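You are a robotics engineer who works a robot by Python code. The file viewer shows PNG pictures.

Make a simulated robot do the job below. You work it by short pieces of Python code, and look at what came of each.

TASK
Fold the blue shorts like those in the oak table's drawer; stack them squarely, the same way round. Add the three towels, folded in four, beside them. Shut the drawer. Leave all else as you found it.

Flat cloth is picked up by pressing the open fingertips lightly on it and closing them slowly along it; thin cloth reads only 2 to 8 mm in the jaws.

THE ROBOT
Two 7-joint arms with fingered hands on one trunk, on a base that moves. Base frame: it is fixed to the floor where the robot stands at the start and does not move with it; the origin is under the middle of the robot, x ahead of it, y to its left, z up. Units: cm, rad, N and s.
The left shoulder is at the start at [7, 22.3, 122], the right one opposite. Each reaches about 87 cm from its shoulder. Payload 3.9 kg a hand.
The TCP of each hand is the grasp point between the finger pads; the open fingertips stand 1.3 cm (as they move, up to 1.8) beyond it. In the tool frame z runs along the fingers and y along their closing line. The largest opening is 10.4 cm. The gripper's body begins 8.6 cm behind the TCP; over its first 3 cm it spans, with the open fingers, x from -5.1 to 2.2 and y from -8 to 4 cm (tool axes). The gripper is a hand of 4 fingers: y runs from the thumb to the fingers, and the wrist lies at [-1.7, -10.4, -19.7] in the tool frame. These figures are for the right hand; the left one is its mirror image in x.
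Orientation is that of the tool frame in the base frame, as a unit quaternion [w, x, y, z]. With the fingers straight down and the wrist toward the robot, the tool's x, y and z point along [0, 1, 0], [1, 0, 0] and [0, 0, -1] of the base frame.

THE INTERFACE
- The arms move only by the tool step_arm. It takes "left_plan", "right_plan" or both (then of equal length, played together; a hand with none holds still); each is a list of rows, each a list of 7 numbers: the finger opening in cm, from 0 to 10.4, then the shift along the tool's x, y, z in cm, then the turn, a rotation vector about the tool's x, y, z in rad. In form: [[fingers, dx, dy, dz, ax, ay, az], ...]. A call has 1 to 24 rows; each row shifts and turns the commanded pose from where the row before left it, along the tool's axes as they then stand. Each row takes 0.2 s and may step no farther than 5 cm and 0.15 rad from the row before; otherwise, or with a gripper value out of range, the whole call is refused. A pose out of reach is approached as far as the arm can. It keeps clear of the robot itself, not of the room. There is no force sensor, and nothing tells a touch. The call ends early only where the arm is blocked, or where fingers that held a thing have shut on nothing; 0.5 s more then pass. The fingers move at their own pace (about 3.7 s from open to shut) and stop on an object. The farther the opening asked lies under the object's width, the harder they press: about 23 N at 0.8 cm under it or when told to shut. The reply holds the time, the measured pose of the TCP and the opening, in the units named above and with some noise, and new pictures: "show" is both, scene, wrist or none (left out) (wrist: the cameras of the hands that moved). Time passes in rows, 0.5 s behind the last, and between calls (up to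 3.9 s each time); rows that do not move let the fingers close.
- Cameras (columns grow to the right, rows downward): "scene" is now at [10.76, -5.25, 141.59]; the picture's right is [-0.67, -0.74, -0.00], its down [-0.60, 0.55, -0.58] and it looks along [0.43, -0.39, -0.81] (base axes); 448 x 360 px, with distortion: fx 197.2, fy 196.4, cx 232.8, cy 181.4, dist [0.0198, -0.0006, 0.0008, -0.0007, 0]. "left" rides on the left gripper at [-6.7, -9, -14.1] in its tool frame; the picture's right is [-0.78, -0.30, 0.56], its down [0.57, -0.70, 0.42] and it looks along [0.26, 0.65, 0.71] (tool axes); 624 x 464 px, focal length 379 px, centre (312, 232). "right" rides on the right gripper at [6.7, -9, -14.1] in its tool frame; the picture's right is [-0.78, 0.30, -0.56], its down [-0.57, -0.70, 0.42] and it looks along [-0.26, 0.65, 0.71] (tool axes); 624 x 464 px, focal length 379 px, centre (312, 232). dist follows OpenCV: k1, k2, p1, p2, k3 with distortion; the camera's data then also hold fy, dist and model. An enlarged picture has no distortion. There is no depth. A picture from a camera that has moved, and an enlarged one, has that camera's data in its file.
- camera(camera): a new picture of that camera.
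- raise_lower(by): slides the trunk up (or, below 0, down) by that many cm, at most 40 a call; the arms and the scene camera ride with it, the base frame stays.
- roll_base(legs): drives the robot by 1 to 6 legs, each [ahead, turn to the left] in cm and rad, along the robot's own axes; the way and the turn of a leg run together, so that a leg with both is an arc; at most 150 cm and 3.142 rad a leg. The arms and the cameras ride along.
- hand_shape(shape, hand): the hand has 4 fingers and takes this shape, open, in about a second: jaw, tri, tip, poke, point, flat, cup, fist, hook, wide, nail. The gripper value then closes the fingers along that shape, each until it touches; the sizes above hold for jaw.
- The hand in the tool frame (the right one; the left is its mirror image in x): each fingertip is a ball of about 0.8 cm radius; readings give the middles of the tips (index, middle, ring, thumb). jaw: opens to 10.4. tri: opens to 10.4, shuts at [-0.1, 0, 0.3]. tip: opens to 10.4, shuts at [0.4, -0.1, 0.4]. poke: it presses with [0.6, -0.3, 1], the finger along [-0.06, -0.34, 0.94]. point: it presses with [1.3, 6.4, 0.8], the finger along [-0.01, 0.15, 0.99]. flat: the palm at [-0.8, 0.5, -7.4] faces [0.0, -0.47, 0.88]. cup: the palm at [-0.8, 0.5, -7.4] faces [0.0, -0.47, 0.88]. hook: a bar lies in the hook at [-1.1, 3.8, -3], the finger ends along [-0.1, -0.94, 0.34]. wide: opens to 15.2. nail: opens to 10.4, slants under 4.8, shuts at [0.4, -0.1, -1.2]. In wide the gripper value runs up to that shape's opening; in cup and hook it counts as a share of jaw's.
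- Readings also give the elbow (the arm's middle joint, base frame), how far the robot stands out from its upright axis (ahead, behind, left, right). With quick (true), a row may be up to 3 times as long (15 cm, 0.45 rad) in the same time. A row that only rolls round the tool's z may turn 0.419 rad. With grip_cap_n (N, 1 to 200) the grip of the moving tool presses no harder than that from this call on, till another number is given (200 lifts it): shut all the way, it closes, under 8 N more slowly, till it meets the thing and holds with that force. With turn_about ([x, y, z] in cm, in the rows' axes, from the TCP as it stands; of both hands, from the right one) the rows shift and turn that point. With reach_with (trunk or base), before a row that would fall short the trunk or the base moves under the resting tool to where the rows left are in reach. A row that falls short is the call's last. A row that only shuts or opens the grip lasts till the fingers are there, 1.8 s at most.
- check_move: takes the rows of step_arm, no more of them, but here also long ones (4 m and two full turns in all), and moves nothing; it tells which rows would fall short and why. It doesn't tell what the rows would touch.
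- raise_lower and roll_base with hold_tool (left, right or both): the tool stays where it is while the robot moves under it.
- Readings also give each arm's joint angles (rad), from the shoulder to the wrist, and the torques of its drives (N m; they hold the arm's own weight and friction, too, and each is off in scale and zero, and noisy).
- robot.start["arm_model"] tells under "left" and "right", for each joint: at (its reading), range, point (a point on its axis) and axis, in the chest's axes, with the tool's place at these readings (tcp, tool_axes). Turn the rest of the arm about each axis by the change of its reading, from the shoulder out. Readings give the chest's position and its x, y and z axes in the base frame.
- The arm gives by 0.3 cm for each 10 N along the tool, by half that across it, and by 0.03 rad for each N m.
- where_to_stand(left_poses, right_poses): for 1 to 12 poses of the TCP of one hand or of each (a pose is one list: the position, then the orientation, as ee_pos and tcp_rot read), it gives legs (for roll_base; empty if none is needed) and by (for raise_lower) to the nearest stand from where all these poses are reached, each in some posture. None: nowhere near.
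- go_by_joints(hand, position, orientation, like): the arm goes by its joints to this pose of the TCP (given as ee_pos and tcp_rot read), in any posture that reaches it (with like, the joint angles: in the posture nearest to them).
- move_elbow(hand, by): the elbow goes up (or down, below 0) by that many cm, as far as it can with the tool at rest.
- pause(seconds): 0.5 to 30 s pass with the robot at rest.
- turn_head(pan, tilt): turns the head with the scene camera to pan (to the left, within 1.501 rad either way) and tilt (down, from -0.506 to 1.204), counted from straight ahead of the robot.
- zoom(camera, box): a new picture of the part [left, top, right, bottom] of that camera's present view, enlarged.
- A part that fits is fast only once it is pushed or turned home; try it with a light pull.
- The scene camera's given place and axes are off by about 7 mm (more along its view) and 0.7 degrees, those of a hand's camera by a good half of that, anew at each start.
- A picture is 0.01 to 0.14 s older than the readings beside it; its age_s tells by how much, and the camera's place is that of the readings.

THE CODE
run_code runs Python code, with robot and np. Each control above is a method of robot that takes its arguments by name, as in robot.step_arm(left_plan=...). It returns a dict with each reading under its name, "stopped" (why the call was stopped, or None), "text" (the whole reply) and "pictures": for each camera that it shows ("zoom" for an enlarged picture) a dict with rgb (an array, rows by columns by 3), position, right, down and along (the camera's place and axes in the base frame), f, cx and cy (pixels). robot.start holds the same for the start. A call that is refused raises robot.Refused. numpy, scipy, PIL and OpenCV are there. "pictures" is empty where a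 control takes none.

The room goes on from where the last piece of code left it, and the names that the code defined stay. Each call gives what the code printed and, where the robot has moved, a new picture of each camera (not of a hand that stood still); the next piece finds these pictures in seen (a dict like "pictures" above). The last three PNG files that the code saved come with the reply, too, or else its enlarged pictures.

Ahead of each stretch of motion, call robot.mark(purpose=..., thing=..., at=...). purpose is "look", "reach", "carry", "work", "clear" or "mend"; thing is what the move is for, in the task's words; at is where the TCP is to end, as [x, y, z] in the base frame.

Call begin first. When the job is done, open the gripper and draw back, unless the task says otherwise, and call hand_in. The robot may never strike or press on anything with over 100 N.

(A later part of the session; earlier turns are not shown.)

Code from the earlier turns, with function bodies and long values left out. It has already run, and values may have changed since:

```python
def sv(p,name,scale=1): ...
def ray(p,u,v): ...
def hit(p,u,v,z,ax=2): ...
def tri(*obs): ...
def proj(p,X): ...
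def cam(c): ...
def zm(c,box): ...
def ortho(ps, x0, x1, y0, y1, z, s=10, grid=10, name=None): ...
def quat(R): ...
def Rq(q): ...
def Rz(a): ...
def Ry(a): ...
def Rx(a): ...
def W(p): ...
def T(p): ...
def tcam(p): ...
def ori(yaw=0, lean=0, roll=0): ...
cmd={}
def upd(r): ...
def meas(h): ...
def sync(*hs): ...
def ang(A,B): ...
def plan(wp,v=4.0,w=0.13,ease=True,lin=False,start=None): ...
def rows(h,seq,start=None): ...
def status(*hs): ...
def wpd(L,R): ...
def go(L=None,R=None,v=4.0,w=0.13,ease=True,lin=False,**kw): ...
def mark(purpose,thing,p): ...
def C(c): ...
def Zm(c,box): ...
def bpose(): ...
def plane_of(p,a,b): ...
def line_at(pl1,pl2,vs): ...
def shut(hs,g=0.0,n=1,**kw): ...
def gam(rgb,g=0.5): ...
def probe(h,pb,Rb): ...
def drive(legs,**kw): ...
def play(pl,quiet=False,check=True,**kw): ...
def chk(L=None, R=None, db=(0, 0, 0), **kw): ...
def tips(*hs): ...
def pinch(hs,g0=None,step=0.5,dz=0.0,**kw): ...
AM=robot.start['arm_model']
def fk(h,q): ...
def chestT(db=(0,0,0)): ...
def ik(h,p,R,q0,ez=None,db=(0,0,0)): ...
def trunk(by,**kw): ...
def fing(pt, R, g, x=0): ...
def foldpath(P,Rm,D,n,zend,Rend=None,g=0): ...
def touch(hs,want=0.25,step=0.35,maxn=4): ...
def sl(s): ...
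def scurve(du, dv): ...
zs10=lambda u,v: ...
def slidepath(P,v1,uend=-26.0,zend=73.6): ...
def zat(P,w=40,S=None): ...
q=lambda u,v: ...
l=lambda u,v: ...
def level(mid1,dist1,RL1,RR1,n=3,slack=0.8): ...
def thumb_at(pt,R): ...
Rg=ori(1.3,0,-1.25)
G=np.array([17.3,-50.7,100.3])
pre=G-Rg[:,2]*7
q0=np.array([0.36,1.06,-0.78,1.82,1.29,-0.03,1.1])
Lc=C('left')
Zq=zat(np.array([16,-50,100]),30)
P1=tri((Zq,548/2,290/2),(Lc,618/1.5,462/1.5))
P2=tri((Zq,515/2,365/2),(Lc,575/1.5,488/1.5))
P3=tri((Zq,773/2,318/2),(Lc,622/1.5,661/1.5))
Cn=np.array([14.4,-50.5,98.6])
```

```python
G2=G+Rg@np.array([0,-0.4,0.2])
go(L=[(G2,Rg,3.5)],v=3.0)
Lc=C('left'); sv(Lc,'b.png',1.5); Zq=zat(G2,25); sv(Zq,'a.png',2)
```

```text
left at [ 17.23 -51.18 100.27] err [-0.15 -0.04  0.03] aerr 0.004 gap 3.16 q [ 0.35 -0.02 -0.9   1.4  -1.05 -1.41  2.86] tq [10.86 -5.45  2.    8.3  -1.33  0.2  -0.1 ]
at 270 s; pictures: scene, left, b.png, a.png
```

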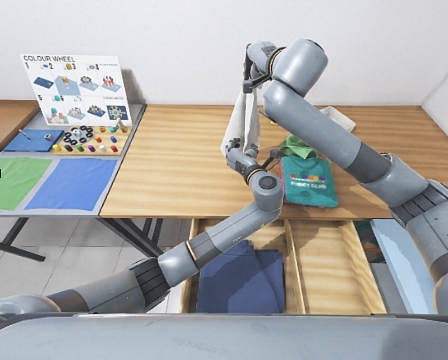

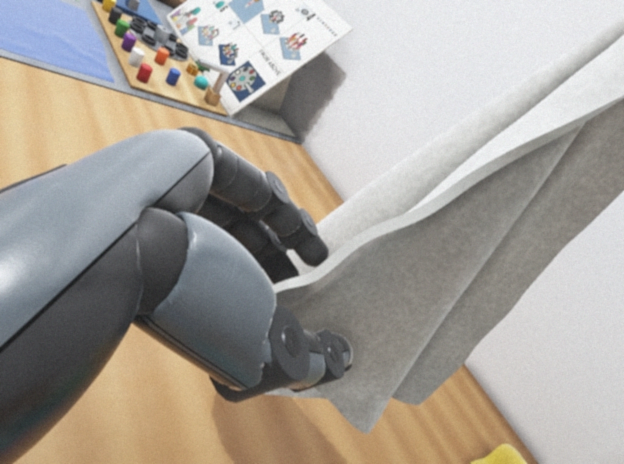

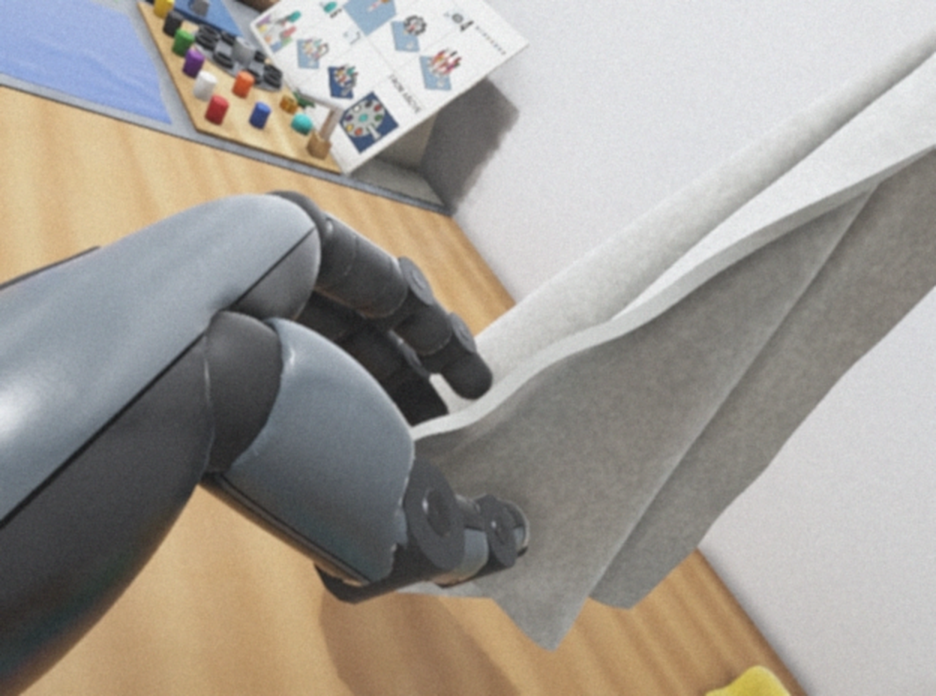

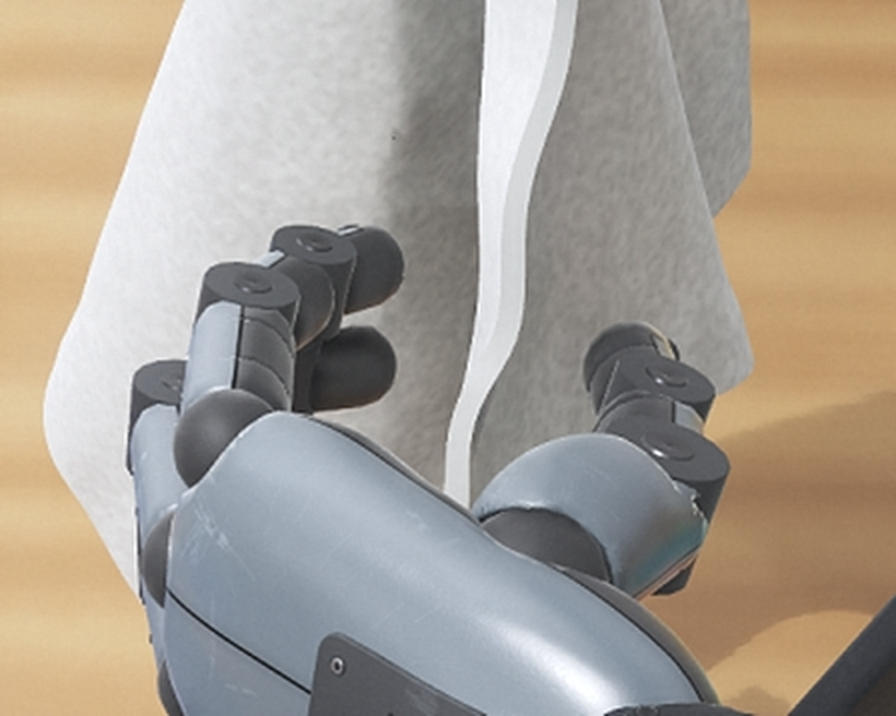

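```python
shut('left')
Lc=C('left'); sv(Lc,'b.png',1.5)
print(np.linalg.norm(cmd['left'][0]-cmd['right'][0]))
RL1=ori(-0.15,0.5,-0.2); RR1=ori(0.15,0.5,0.1)
L_,R_=level([26,-40,109],19,RL1,RR1,n=4)
q=np.array([0.35,-0.02,-0.9,1.4,-1.05,-1.41,2.86])
for p,R,g in L_:
    q,e,el=ik('left',p,R,q); print(p.round(1),q.round(2),round(e,2),el.round())
chk(L=L_,R=R_)
```

```text
left at [ 17.24 -51.18 100.26] err [-0.14 -0.04  0.02] aerr 0.002 gap 0.0 q [ 0.35 -0.02 -0.9   1.4  -1.05 -1.41  2.85] tq [11.11 -6.12  1.78  7.93 -1.29  0.05 -0.06]
18.977659899621347
[ 19.1 -44.9 101.3] [ 0.33  0.31 -0.87  1.67 -0.87 -1.19  2.49] 0.0 [-25. -20. 101.]
[ 21.1 -39.2 103.2] [ 0.38  0.65 -0.84  1.84 -0.58 -0.97  2.17] 0.0 [-23. -11. 105.]
[ 23.5 -34.4 105.9] [ 0.56  0.99 -0.89  1.9  -0.21 -0.73  1.88] 0.0 [-21.  -4. 114.]
[ 26.  -30.5 109. ] [ 0.89  1.25 -1.13  1.86  0.25 -0.48  1.47] 0.0 [-19.  -2. 124.]
14 rows; ['every row is in reach']
at 273 s; pictures: scene, left, b.png
```

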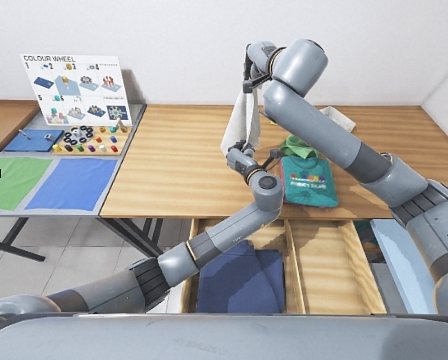

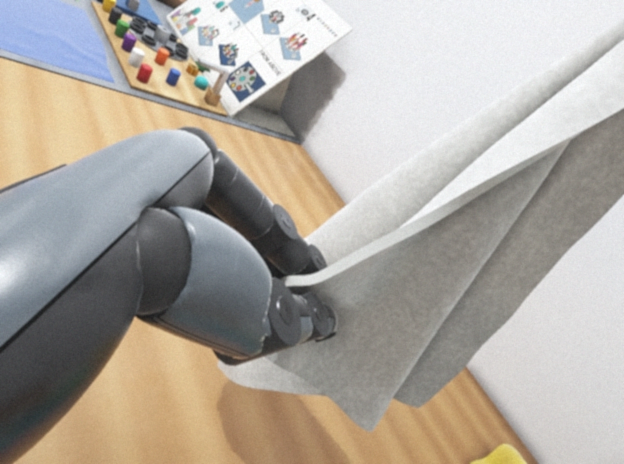

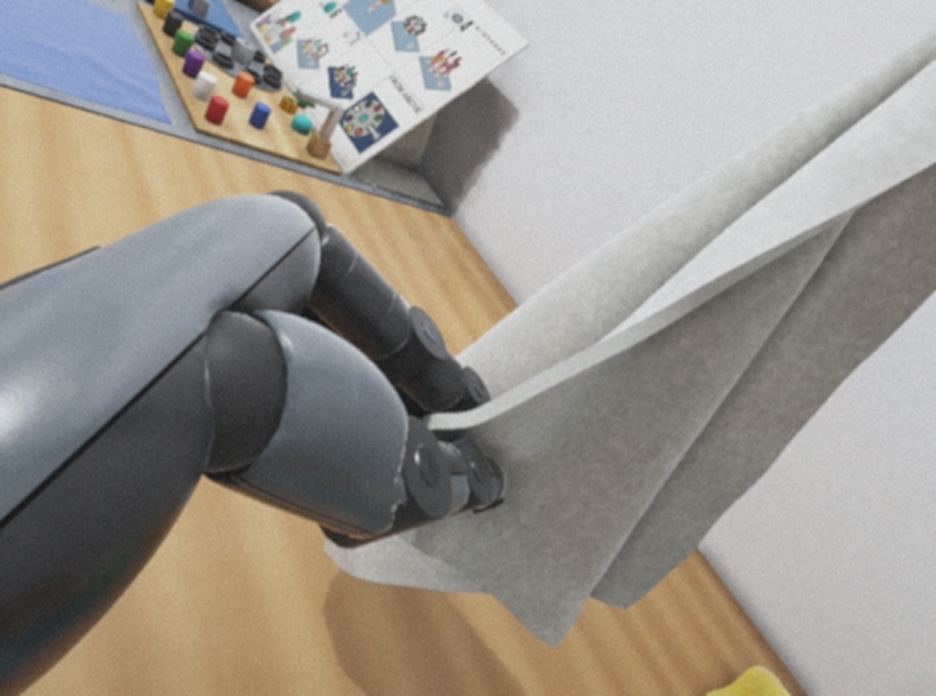

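```python
L_,R_=level([27,-40,110],19.3,RL1,RR1,n=4)
mark('work','white towel',[27,-40,110])
go(L=L_,R=R_,v=3.2,w=0.12)
Zq=zat(np.array([27,-40,97]),45); sv(Zq,'a.png',2)
```

```text
left at [ 26.82 -30.32 110.16] err [-0.18  0.03  0.16] aerr 0.010 gap 0.0 q [ 0.83  1.2  -1.    1.85  0.35 -0.53  1.31] tq [15.84  7.45  9.9   1.79 -1.02  0.38  0.06]
right at [ 26.95 -49.57 110.14] err [-0.05  0.08  0.14] aerr 0.006 gap 0.0 q [ 0.76  0.53 -0.77  1.73  0.09 -1.02  1.01] tq [17.55  2.08  8.24  5.06 -1.31  0.72  0.  ]
at 277 s; pictures: scene, right, left, a.png
```

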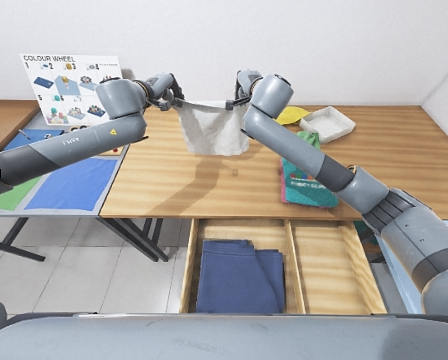

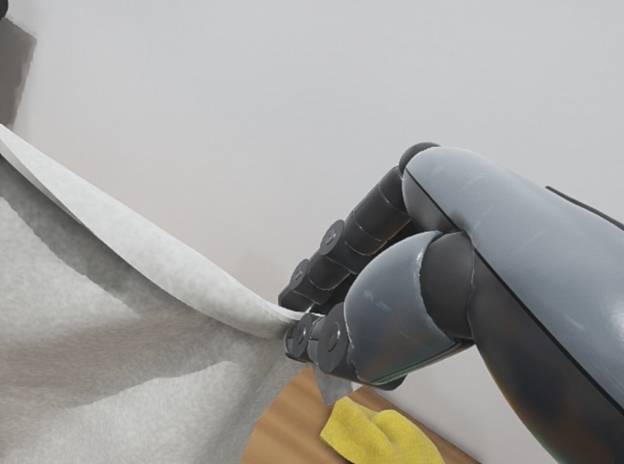

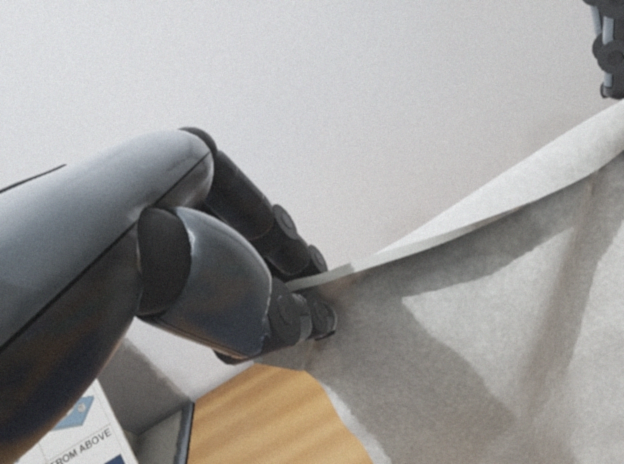

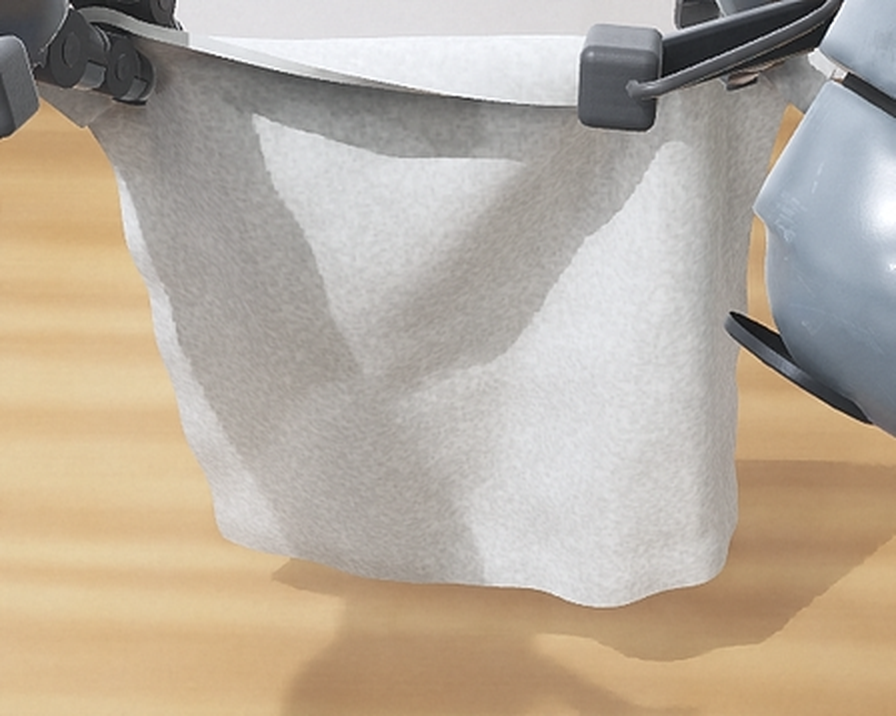

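```python
for (x,y) in [(222,540),(400,583),(520,590),(605,606),(722,578),(85,127)]:
    print((x,y),[hit(Zq,x/2,y/2,u,0).round(1) for u in (25,28,31)])
print('shadow',hit(Zq,272/2,578/2,80.05), hit(Zq,660/2,660/2,80.05), hit(Zq,770/2,640/2,80.05))
Rc=C('right'); Lc=C('left')
Z2=zat(np.array([27,-40,110]),34); sv(Z2,'a.png',2)
Rz_=Zm('right',[230,260,430,440]); sv(Rz_,'b.png',1.5)
Lz=Zm('left',[200,240,400,420]); sv(Lz,'c.png',1.5)
```

```text
(222, 540) [array([ 25. , -30.2,  89.4]), array([ 28. , -29.3,  86.3]), array([ 31. , -28.3,  83.2])]
(400, 583) [array([ 25. , -37.1,  86.9]), array([ 28. , -36.5,  83.7]), array([ 31. , -36. ,  80.5])]
(520, 590) [array([ 25. , -42. ,  86.5]), array([ 28. , -41.7,  83.3]), array([ 31. , -41.4,  80. ])]
(605, 606) [array([ 25. , -45.5,  85.6]), array([ 28. , -45.4,  82.3]), array([ 31. , -45.3,  79. ])]
(722, 578) [array([ 25. , -50.4,  87.3]), array([ 28. , -50.5,  84.1]), array([ 31. , -50.6,  80.9])]
(85, 127) [array([ 25. , -29.2, 108.3]), array([ 28. , -28.2, 106.2]), array([ 31. , -27.2, 104.1])]
shadow [ 31.65 -29.97  80.05] [ 26.81 -47.83  80.05] [ 28.02 -52.76  80.05]
at 279 s; pictures: a.png, b.png, c.png
```

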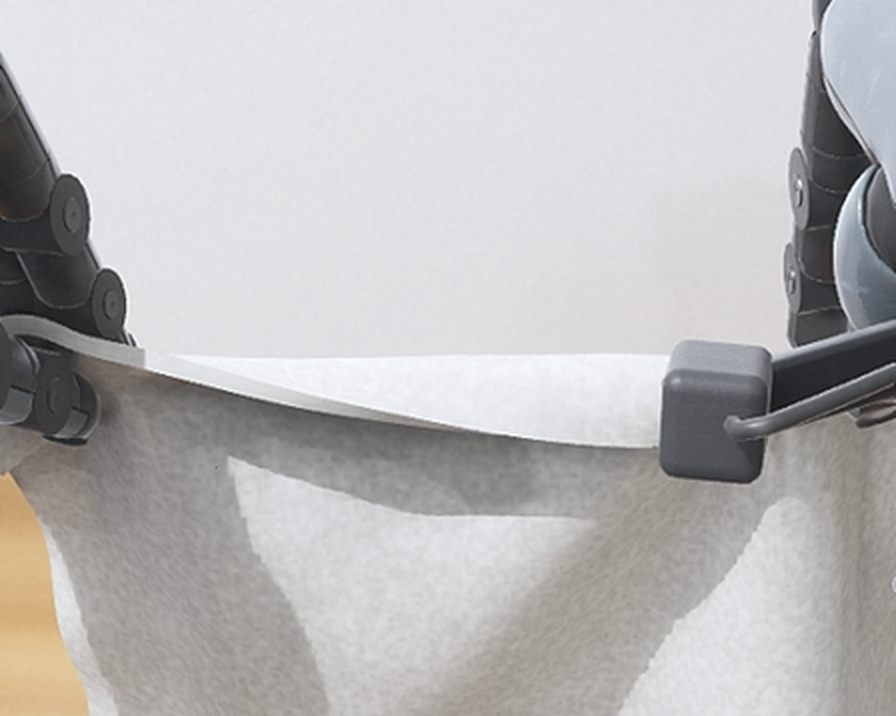

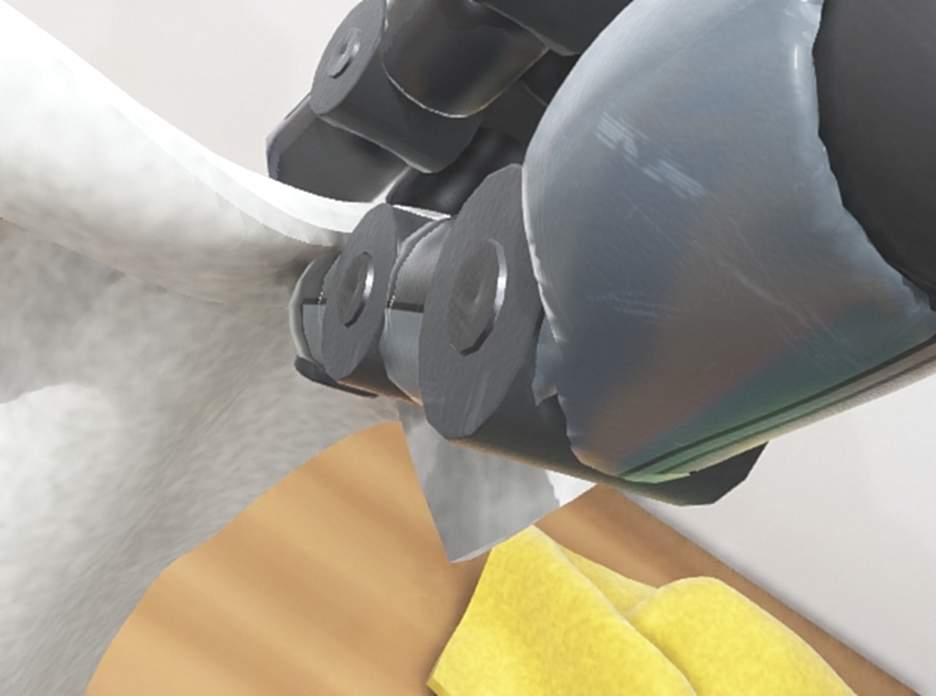

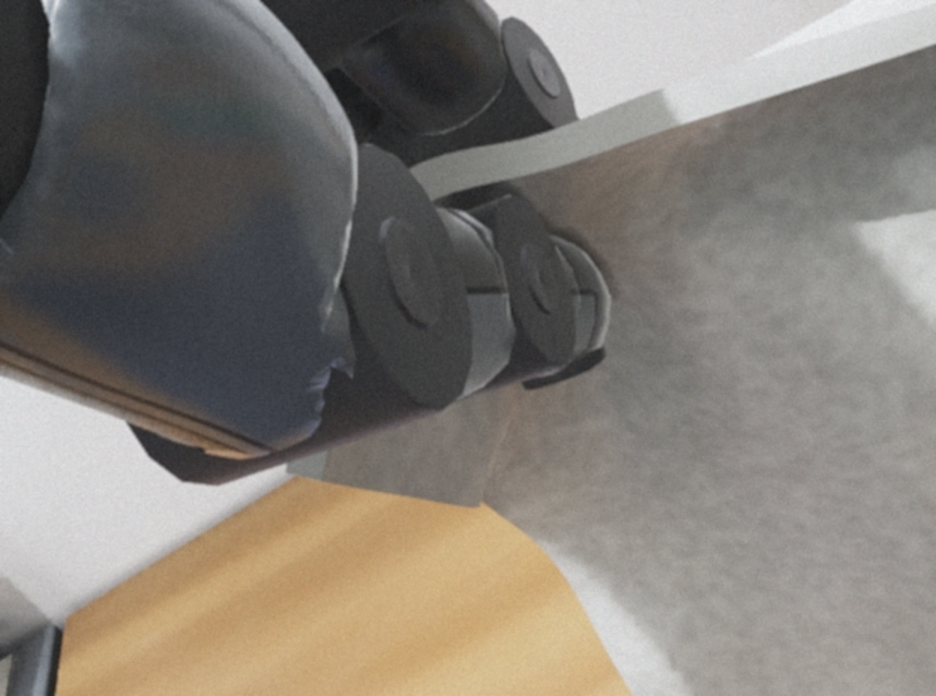

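```python
def two(u,z,vl,vr,lean,yl=-0.15,yr=0.15,rl=-0.2,rr=0.1,g=0): return ((u,vl,z),ori(yl,lean,rl),g),((u,vr,z),ori(yr,lean,rr),g)
def go2(W,**kw): return go(L=[w[0] for w in W],R=[w[1] for w in W],**kw)
vl,vr=-30.2,-49.8
mark('work','white towel',[7,-40,92])
go2([two(28,107,vl,vr,0.5),two(22,104,vl,vr,0.45),two(7,92,vl,vr,0.3)],v=2.8)
Zq=zat(np.array([16,-40,84]),42); sv(Zq,'a.png',2)
```

```text
left at [  6.79 -30.28  92.08] err [-0.21 -0.08  0.08] aerr 0.005 gap 0.0 q [ 0.18  1.28 -0.93  2.17 -0.2  -0.58  1.59] tq [ 8.88  8.21  6.72  4.8  -0.81 -0.03 -0.06]
right at [  6.94 -49.79  92.04] err [-0.06  0.01  0.04] aerr 0.005 gap 0.0 q [ 0.25  0.61 -0.99  2.07 -0.27 -1.09  1.2 ] tq [ 9.73  0.43  5.99  7.29 -1.31  0.2  -0.03]
at 282 s; pictures: scene, right, left, a.png
```

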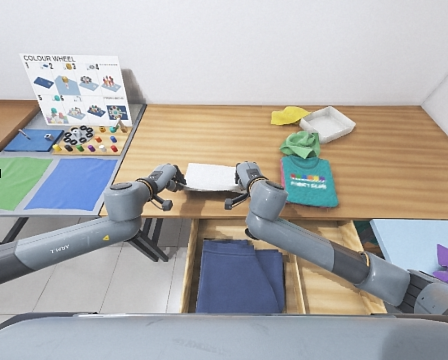

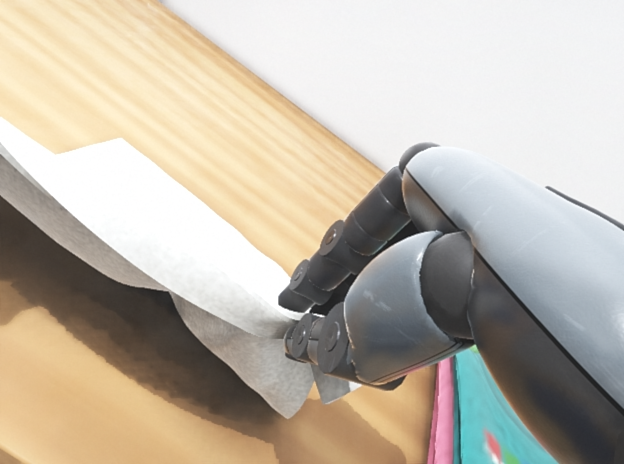

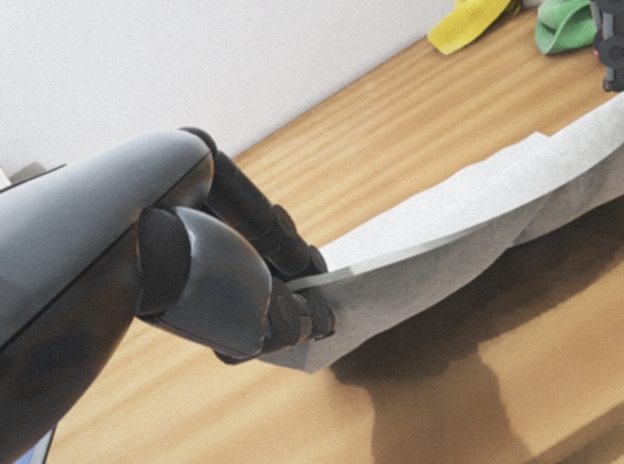

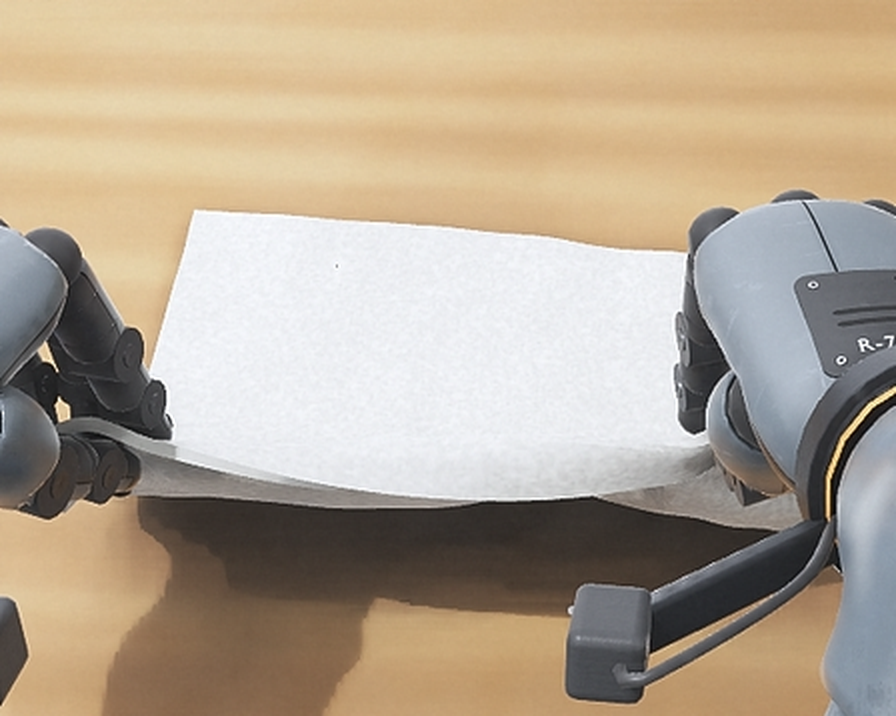

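```python
Rc=C('right'); Lc=C('left')
zt=80.45
print('scene',[hit(Zq,x/2,y/2,zt).round(1) for x,y in [(194,210),(400,224),(555,238),(620,248),(685,253),(152,365)]])
print('right',[hit(Rc,x,y,zt).round(1) for x,y in [(121,138),(57,154),(200,203),(280,268)]])
print('left',[hit(Lc,x,y,zt).round(1) for x,y in [(535,132),(490,157),(440,183),(330,246),(550,137)]])
Lz=Zm('left',[420,60,624,260]); sv(Lz,'b.png',1.5)
Rz_=Zm('right',[130,230,400,440]); sv(Rz_,'c.png',1.5)
ortho([Lc],0,36,-62,-20,zt,s=18,grid=5,name='a.png')
```

```text
scene [array([ 26.6, -28.2,  80.4]), array([ 25.8, -36.9,  80.4]), array([ 25.1, -43.4,  80.4]), array([ 24.6, -46.1,  80.4]), array([ 24.4, -48.8,  80.4]), array([ 18.5, -27.6,  80.4])]
right [array([ 24.3, -28.3,  80.4]), array([ 17.3, -27.8,  80.4]), array([ 23.4, -38.3,  80.4]), array([ 22.7, -48.3,  80.4])]
left [array([ 23.8, -56.6,  80.4]), array([ 24.4, -51.7,  80.4]), array([ 25.4, -46.2,  80.4]), array([ 26.6, -33. ,  80.4]), array([ 21.8, -56.5,  80.4])]
at 282 s; pictures: b.png, c.png, a.png
```

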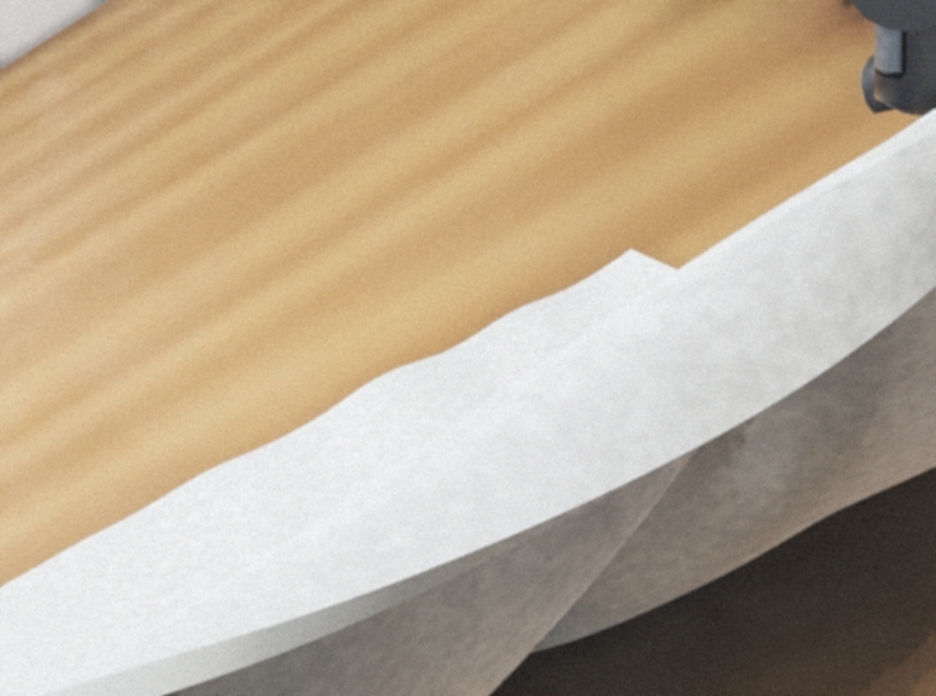

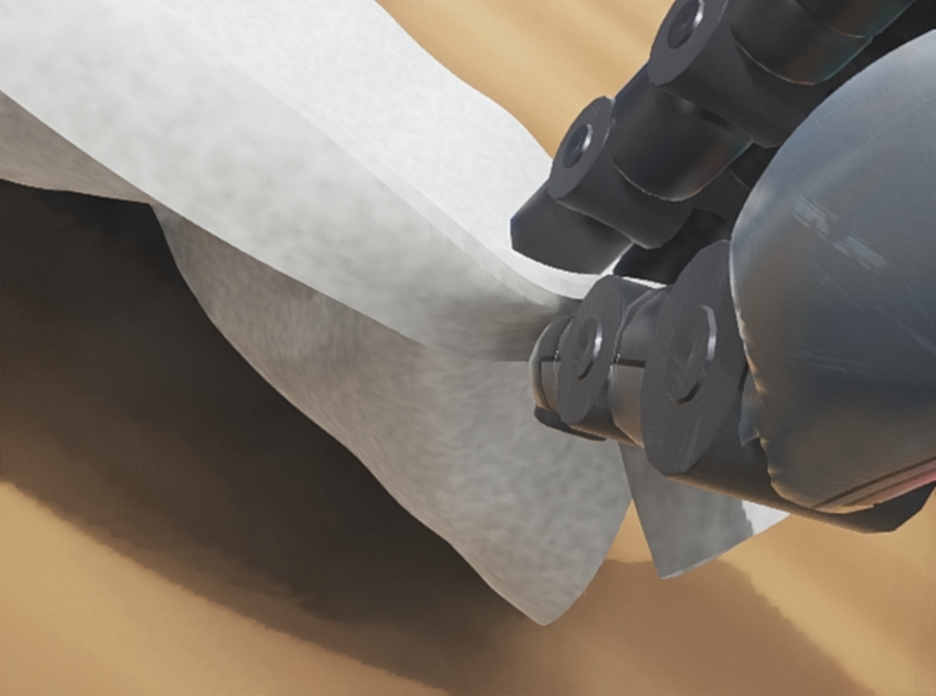

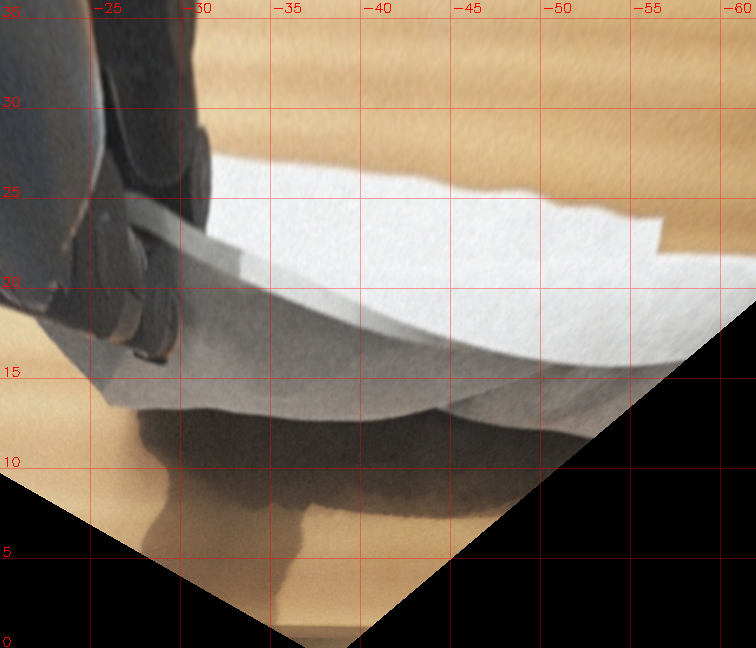

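```python
RLe=ori(-0.15,-0.35,-0.1); RRe=ori(0.0,-0.35,0.08)
L_=[((12.3,-30.1,92.4),ori(-0.15,0.1,-0.15),0),((21.6,-30.5,83.4),RLe,0)]
R_=[((10.8,-49.6,90.0),ori(0.08,0.1,0.1),0),((17.5,-49.85,83.4),RRe,0)]
chk(L=L_,R=R_)
mark('work','white towel',[21.6,-30.5,83.4])
go(L=L_,R=R_,v=1.8,w=0.09)
Zq=zat(np.array([18,-41,82]),42); sv(Zq,'a.png',2)
```

```text
7 rows; ['every row is in reach']
left at [ 21.43 -30.52  83.56] err [-0.17 -0.02  0.16] aerr 0.010 gap 0.0 q [ 1.01  0.74 -1.32  1.25  1.2  -0.92  0.69] tq [18.62  7.09  7.24  1.09 -1.19  0.32  0.  ]
right at [ 17.47 -49.73  83.56] err [-0.03  0.12  0.16] aerr 0.006 gap 0.0 q [ 0.72  0.28 -0.84  1.26  0.53 -1.31  0.91] tq [16.56  0.76  5.83  5.89 -1.22  0.19  0.01]
at 285 s; pictures: scene, right, left, a.png
```

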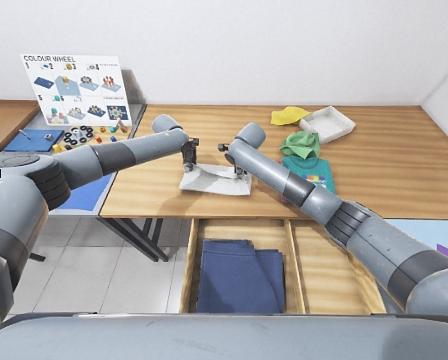

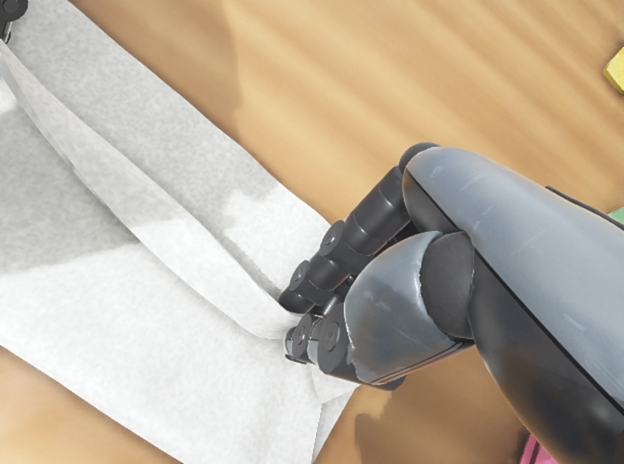

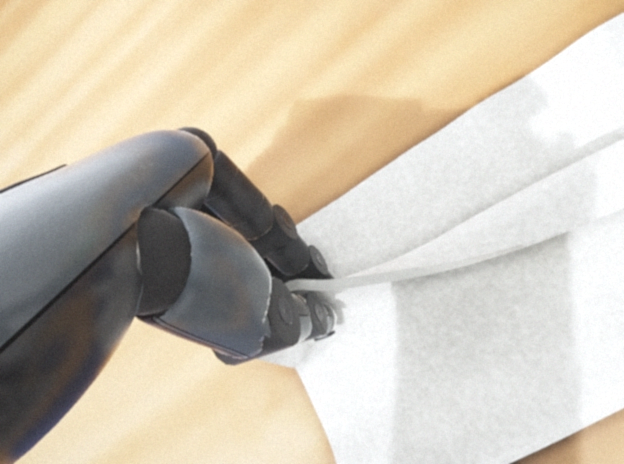

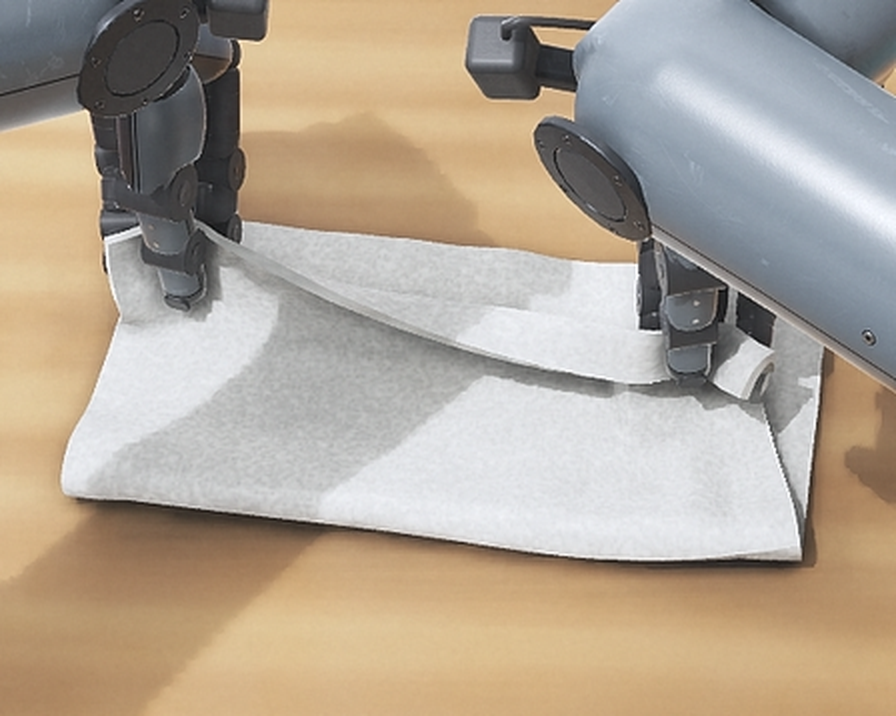

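```python
Rc=C('right'); Lc=C('left')
print('crease',[hit(Zq,x/2,y/2,80.75).round(1) for x,y in [(66,493),(200,505),(400,533),(600,559),(800,558)]])
print('far',[hit(Zq,x/2,y/2,80.45).round(1) for x,y in [(245,222),(400,238),(520,251),(630,265)]])
print('right edge bottom',[hit(Zq,x/2,y/2,80.45).round(1) for x,y in [(823,350),(808,490)]])
print('right edge top',[hit(Zq,x/2,y/2,z).round(1) for x,y,z in [(765,410,82.3),(785,480,82),(800,545,81.2)]], hit(Zq,752/2,402/2,83))
print('left edge top',[hit(Zq,x/2,y/2,z).round(1) for x,y,z in [(70,440,81.7),(120,322,81.7),(105,238,85)]])
print('Lcam far',[hit(Lc,x,y,80.45).round(1) for x,y in [(300,222),(400,157),(520,80),(622,14)]],'crease',[hit(Lc,x,y,81).round(1) for x,y in [(515,462),(622,414)]],'left',[hit(Lc,x,y,81.7).round(1) for x,y in [(297,370),(333,462)]])
print('Rcam far',[hit(Rc,x,y,80.45).round(1) for x,y in [(70,2),(200,115),(330,222)]],'crease',[hit(Rc,x,y,81).round(1) for x,y in [(2,347),(182,462)]],'right',[hit(Rc,x,y,z).round(1) for x,y,z in [(352,395,80.45),(312,462,80.45),(320,405,82.3)]])
ortho([Zq],2,34,-62,-20,81,s=20,grid=5,name='a.png')
```

```text
crease [array([ 12.7, -26.5,  80.8]), array([ 12.2, -31.6,  80.8]), array([ 11. , -39.3,  80.8]), array([  9.9, -46.8,  80.8]), array([ 10. , -54.3,  80.8])]
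far [array([ 26.6, -31.7,  80.4]), array([ 25.7, -38.2,  80.4]), array([ 25. , -43.3,  80.4]), array([ 24.3, -47.9,  80.4])]
right edge bottom [array([ 19.9, -55.6,  80.4]), array([ 13.2, -54.7,  80.4])]
right edge top [array([ 15.6, -53.1,  82.3]), array([ 12.6, -53.7,  82. ]), array([ 10.3, -54.2,  81.2])] [ 15.5  -52.52  83.  ]
left edge top [array([ 14.5, -26.5,  81.7]), array([ 20.2, -27.6,  81.7]), array([ 21.8, -27.4,  85. ])]
Lcam far [array([ 26.5, -31.9,  80.4]), array([ 25.5, -38.5,  80.4]), array([ 24.5, -45.5,  80.4]), array([ 23.7, -50.7,  80.4])] crease [array([ 11.5, -33.2,  81. ]), array([ 10.9, -37.7,  81. ])] left [array([ 19.8, -27.5,  81.7]), array([ 15.5, -26.6,  81.7])]
Rcam far [array([ 25.1, -31.5,  80.4]), array([ 24. , -39.9,  80.4]), array([ 23. , -49.2,  80.4])] crease [array([ 10.1, -39.5,  81. ]), array([  9.1, -48.3,  81. ])] right [array([ 15.1, -54.9,  80.4]), array([ 11.4, -54.3,  80.4]), array([ 13.9, -52.6,  82.3])]
at 285 s; pictures: a.png
```

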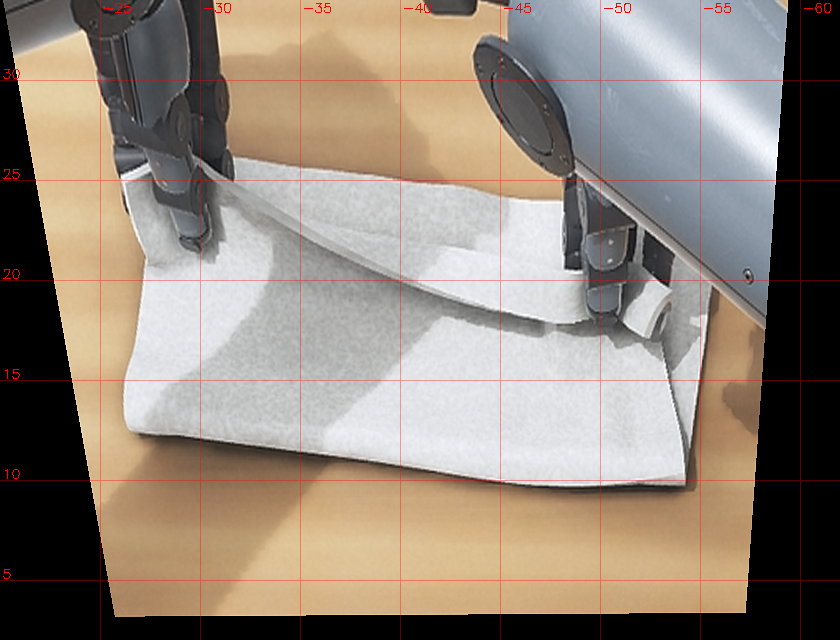

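```python
go(L=[((23.4,-30.95,82.8),RLe,0)],R=[((19.2,-50.45,82.6),RRe,0)],v=1.0)
Zq=zat(np.array([18,-41,82]),42); sv(Zq,'a.png',2)
```

```text
left at [ 23.21 -30.96  82.92] err [-0.19 -0.01  0.12] aerr 0.010 gap 0.0 q [ 1.03  0.66 -1.31  1.11  1.23 -0.91  0.62] tq [19.67  6.54  6.61  0.42 -1.25  0.28 -0.08]
right at [ 19.22 -50.32  82.77] err [0.02 0.13 0.17] aerr 0.006 gap 0.0 q [ 0.76  0.26 -0.84  1.16  0.56 -1.25  0.87] tq [17.18  1.78  5.74  5.4  -1.28  0.14 -0.03]
at 286 s; pictures: scene, right, left, a.png
```

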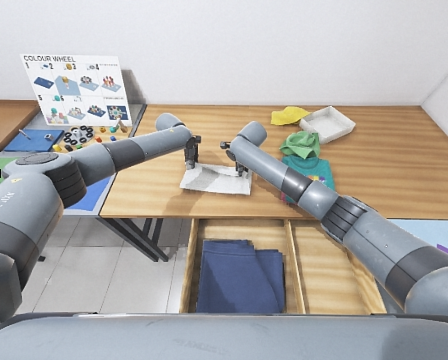

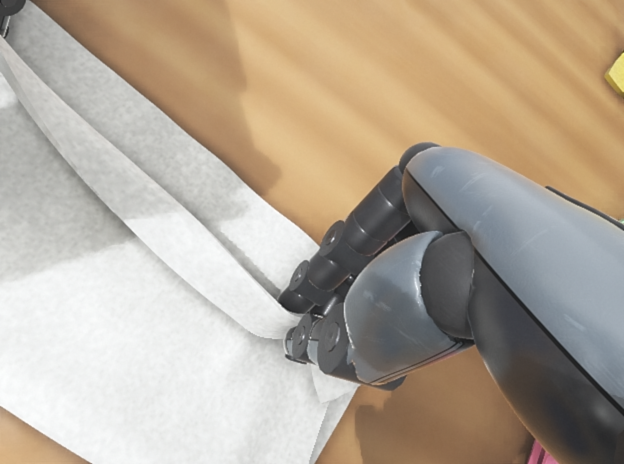

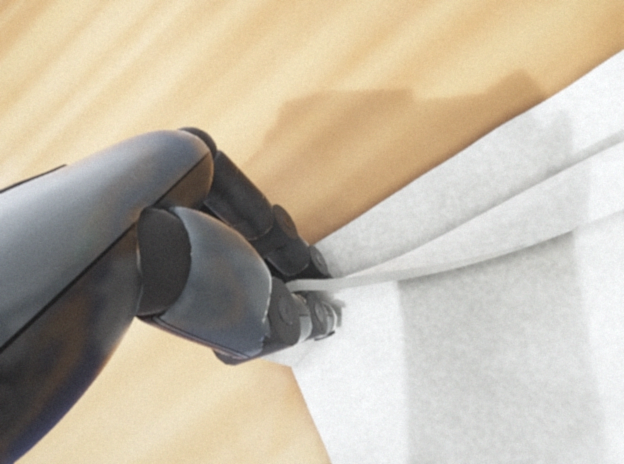

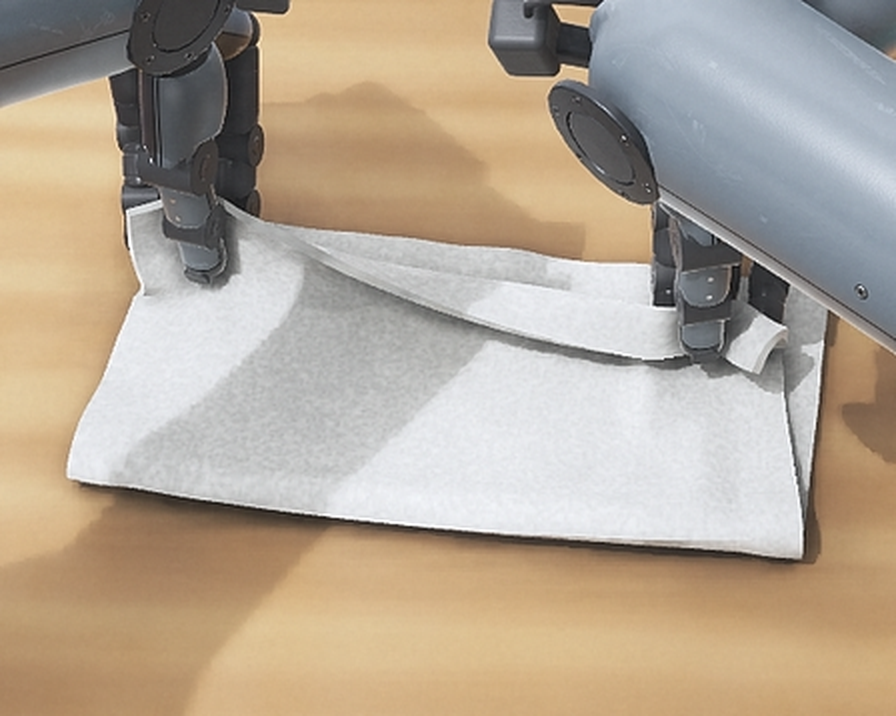

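```python
mark('clear','white towel',[23.9,-31,90])
pL=cmd['left'][0].copy(); pR=cmd['right'][0].copy()
play({'left':[(pL+[0,0,0.2],RLe,2.6),(pL+[0,0,0.4],RLe,2.6),(pL+[0,0,0.5],RLe,2.6),(pL+[0,0,0.6],RLe,2.6)],'right':[(pR+[0,0,0.2],RRe,3.2),(pR+[0,0,0.4],RRe,3.2),(pR+[0,0,0.6],RRe,3.2),(pR+[0,0,0.8],RRe,3.2)]},quiet=True)
go(L=[(pL+[0.6,0,7.5],ori(-0.15,-0.15,-0.1),2.6)],R=[(pR+[0.8,0,7.5],ori(0,-0.15,0.08),3.2)],v=2.0)
Zq=zat(np.array([18,-41,82]),42); sv(Zq,'a.png',2)
```

```text
left at [ 23.79 -30.94  90.41] err [-0.21  0.01  0.11] aerr 0.005 gap 2.67 q [ 1.02  0.9  -1.28  1.48  1.03 -0.84  0.84] tq [19.11  6.32  8.93  1.63 -0.99  0.46 -0.04]
right at [ 20.02 -50.4   90.19] err [0.02 0.05 0.09] aerr 0.008 gap 3.27 q [ 0.71  0.37 -0.83  1.48  0.41 -1.31  0.98] tq [17.62  0.37  6.41  5.67 -1.15  0.56  0.  ]
at 289 s; pictures: scene, right, left, a.png
```

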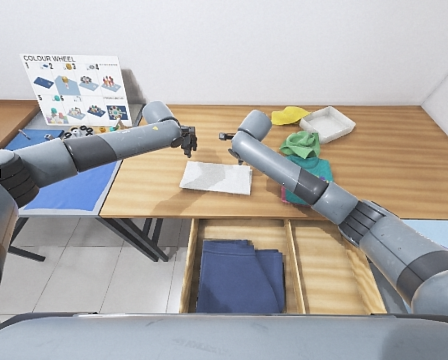

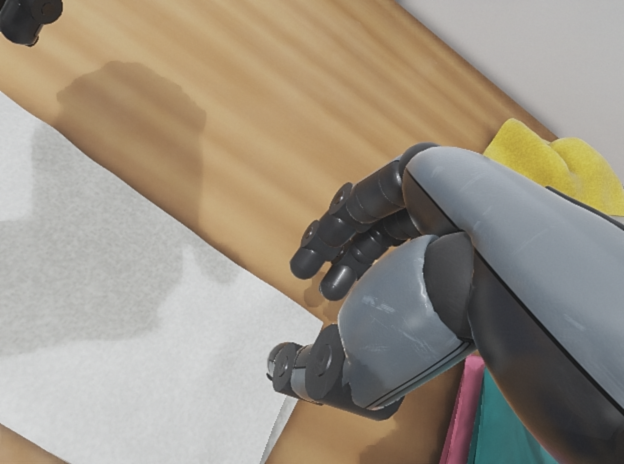

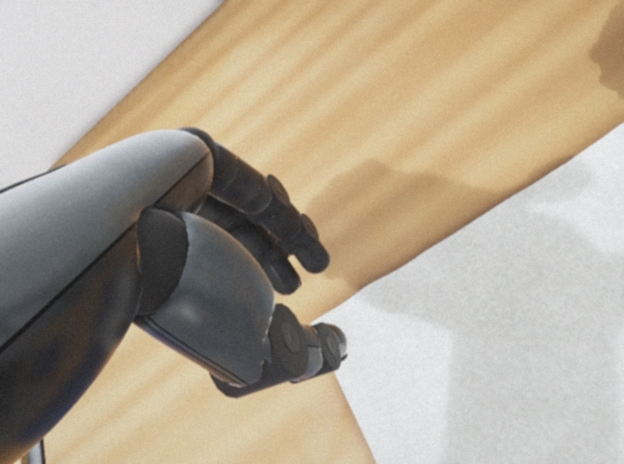

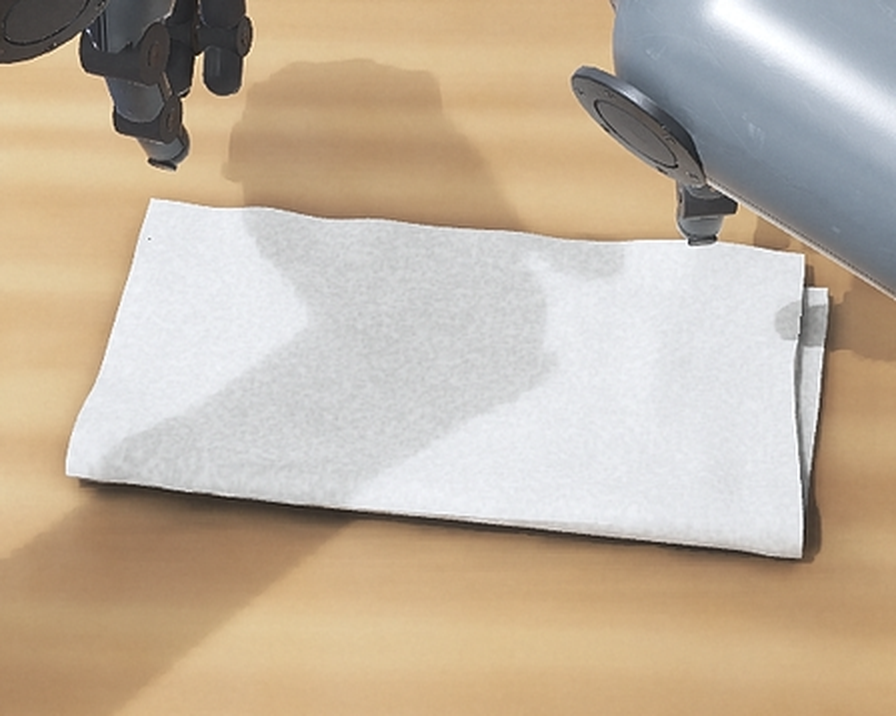

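```python
Rc=C('right'); Lc=C('left')
for n,(x,y,z) in dict(TL=(151,199,81.0),TR=(804,254,81.2),BR=(829,289,80.45),NL=(68,474,80.9),NR=(802,557,80.7),midRb=(815,420,80.45),midRt=(798,400,81.5),midL=(110,335,81.3),mid=(450,512,80.8),farmid=(470,228,81.1)).items(): print(n,hit(Zq,x/2,y/2,z).round(1))
print(hit(Rc,324,323,81.2))
ortho([Zq],2,34,-62,-20,81,s=20,grid=5,name='a.png')
Z2=zat(np.array([16,-55,81]),16); sv(Z2,'b.png',2)
```

```text
TL [ 27.3 -27.7  81. ]
TR [ 24.3 -55.   81.2]
BR [ 23.1 -56.   80.4]
NL [ 13.5 -26.5  80.9]
NR [ 10.1 -54.3  80.7]
midRb [ 16.5 -55.1  80.4]
midRt [ 16.7 -54.4  81.5]
midL [ 19.9 -27.2  81.3]
mid [ 11.9 -41.1  80.8]
farmid [ 25.7 -41.2  81.1]
[ 23.36 -54.7   81.2 ]
at 289 s; pictures: a.png, b.png
```

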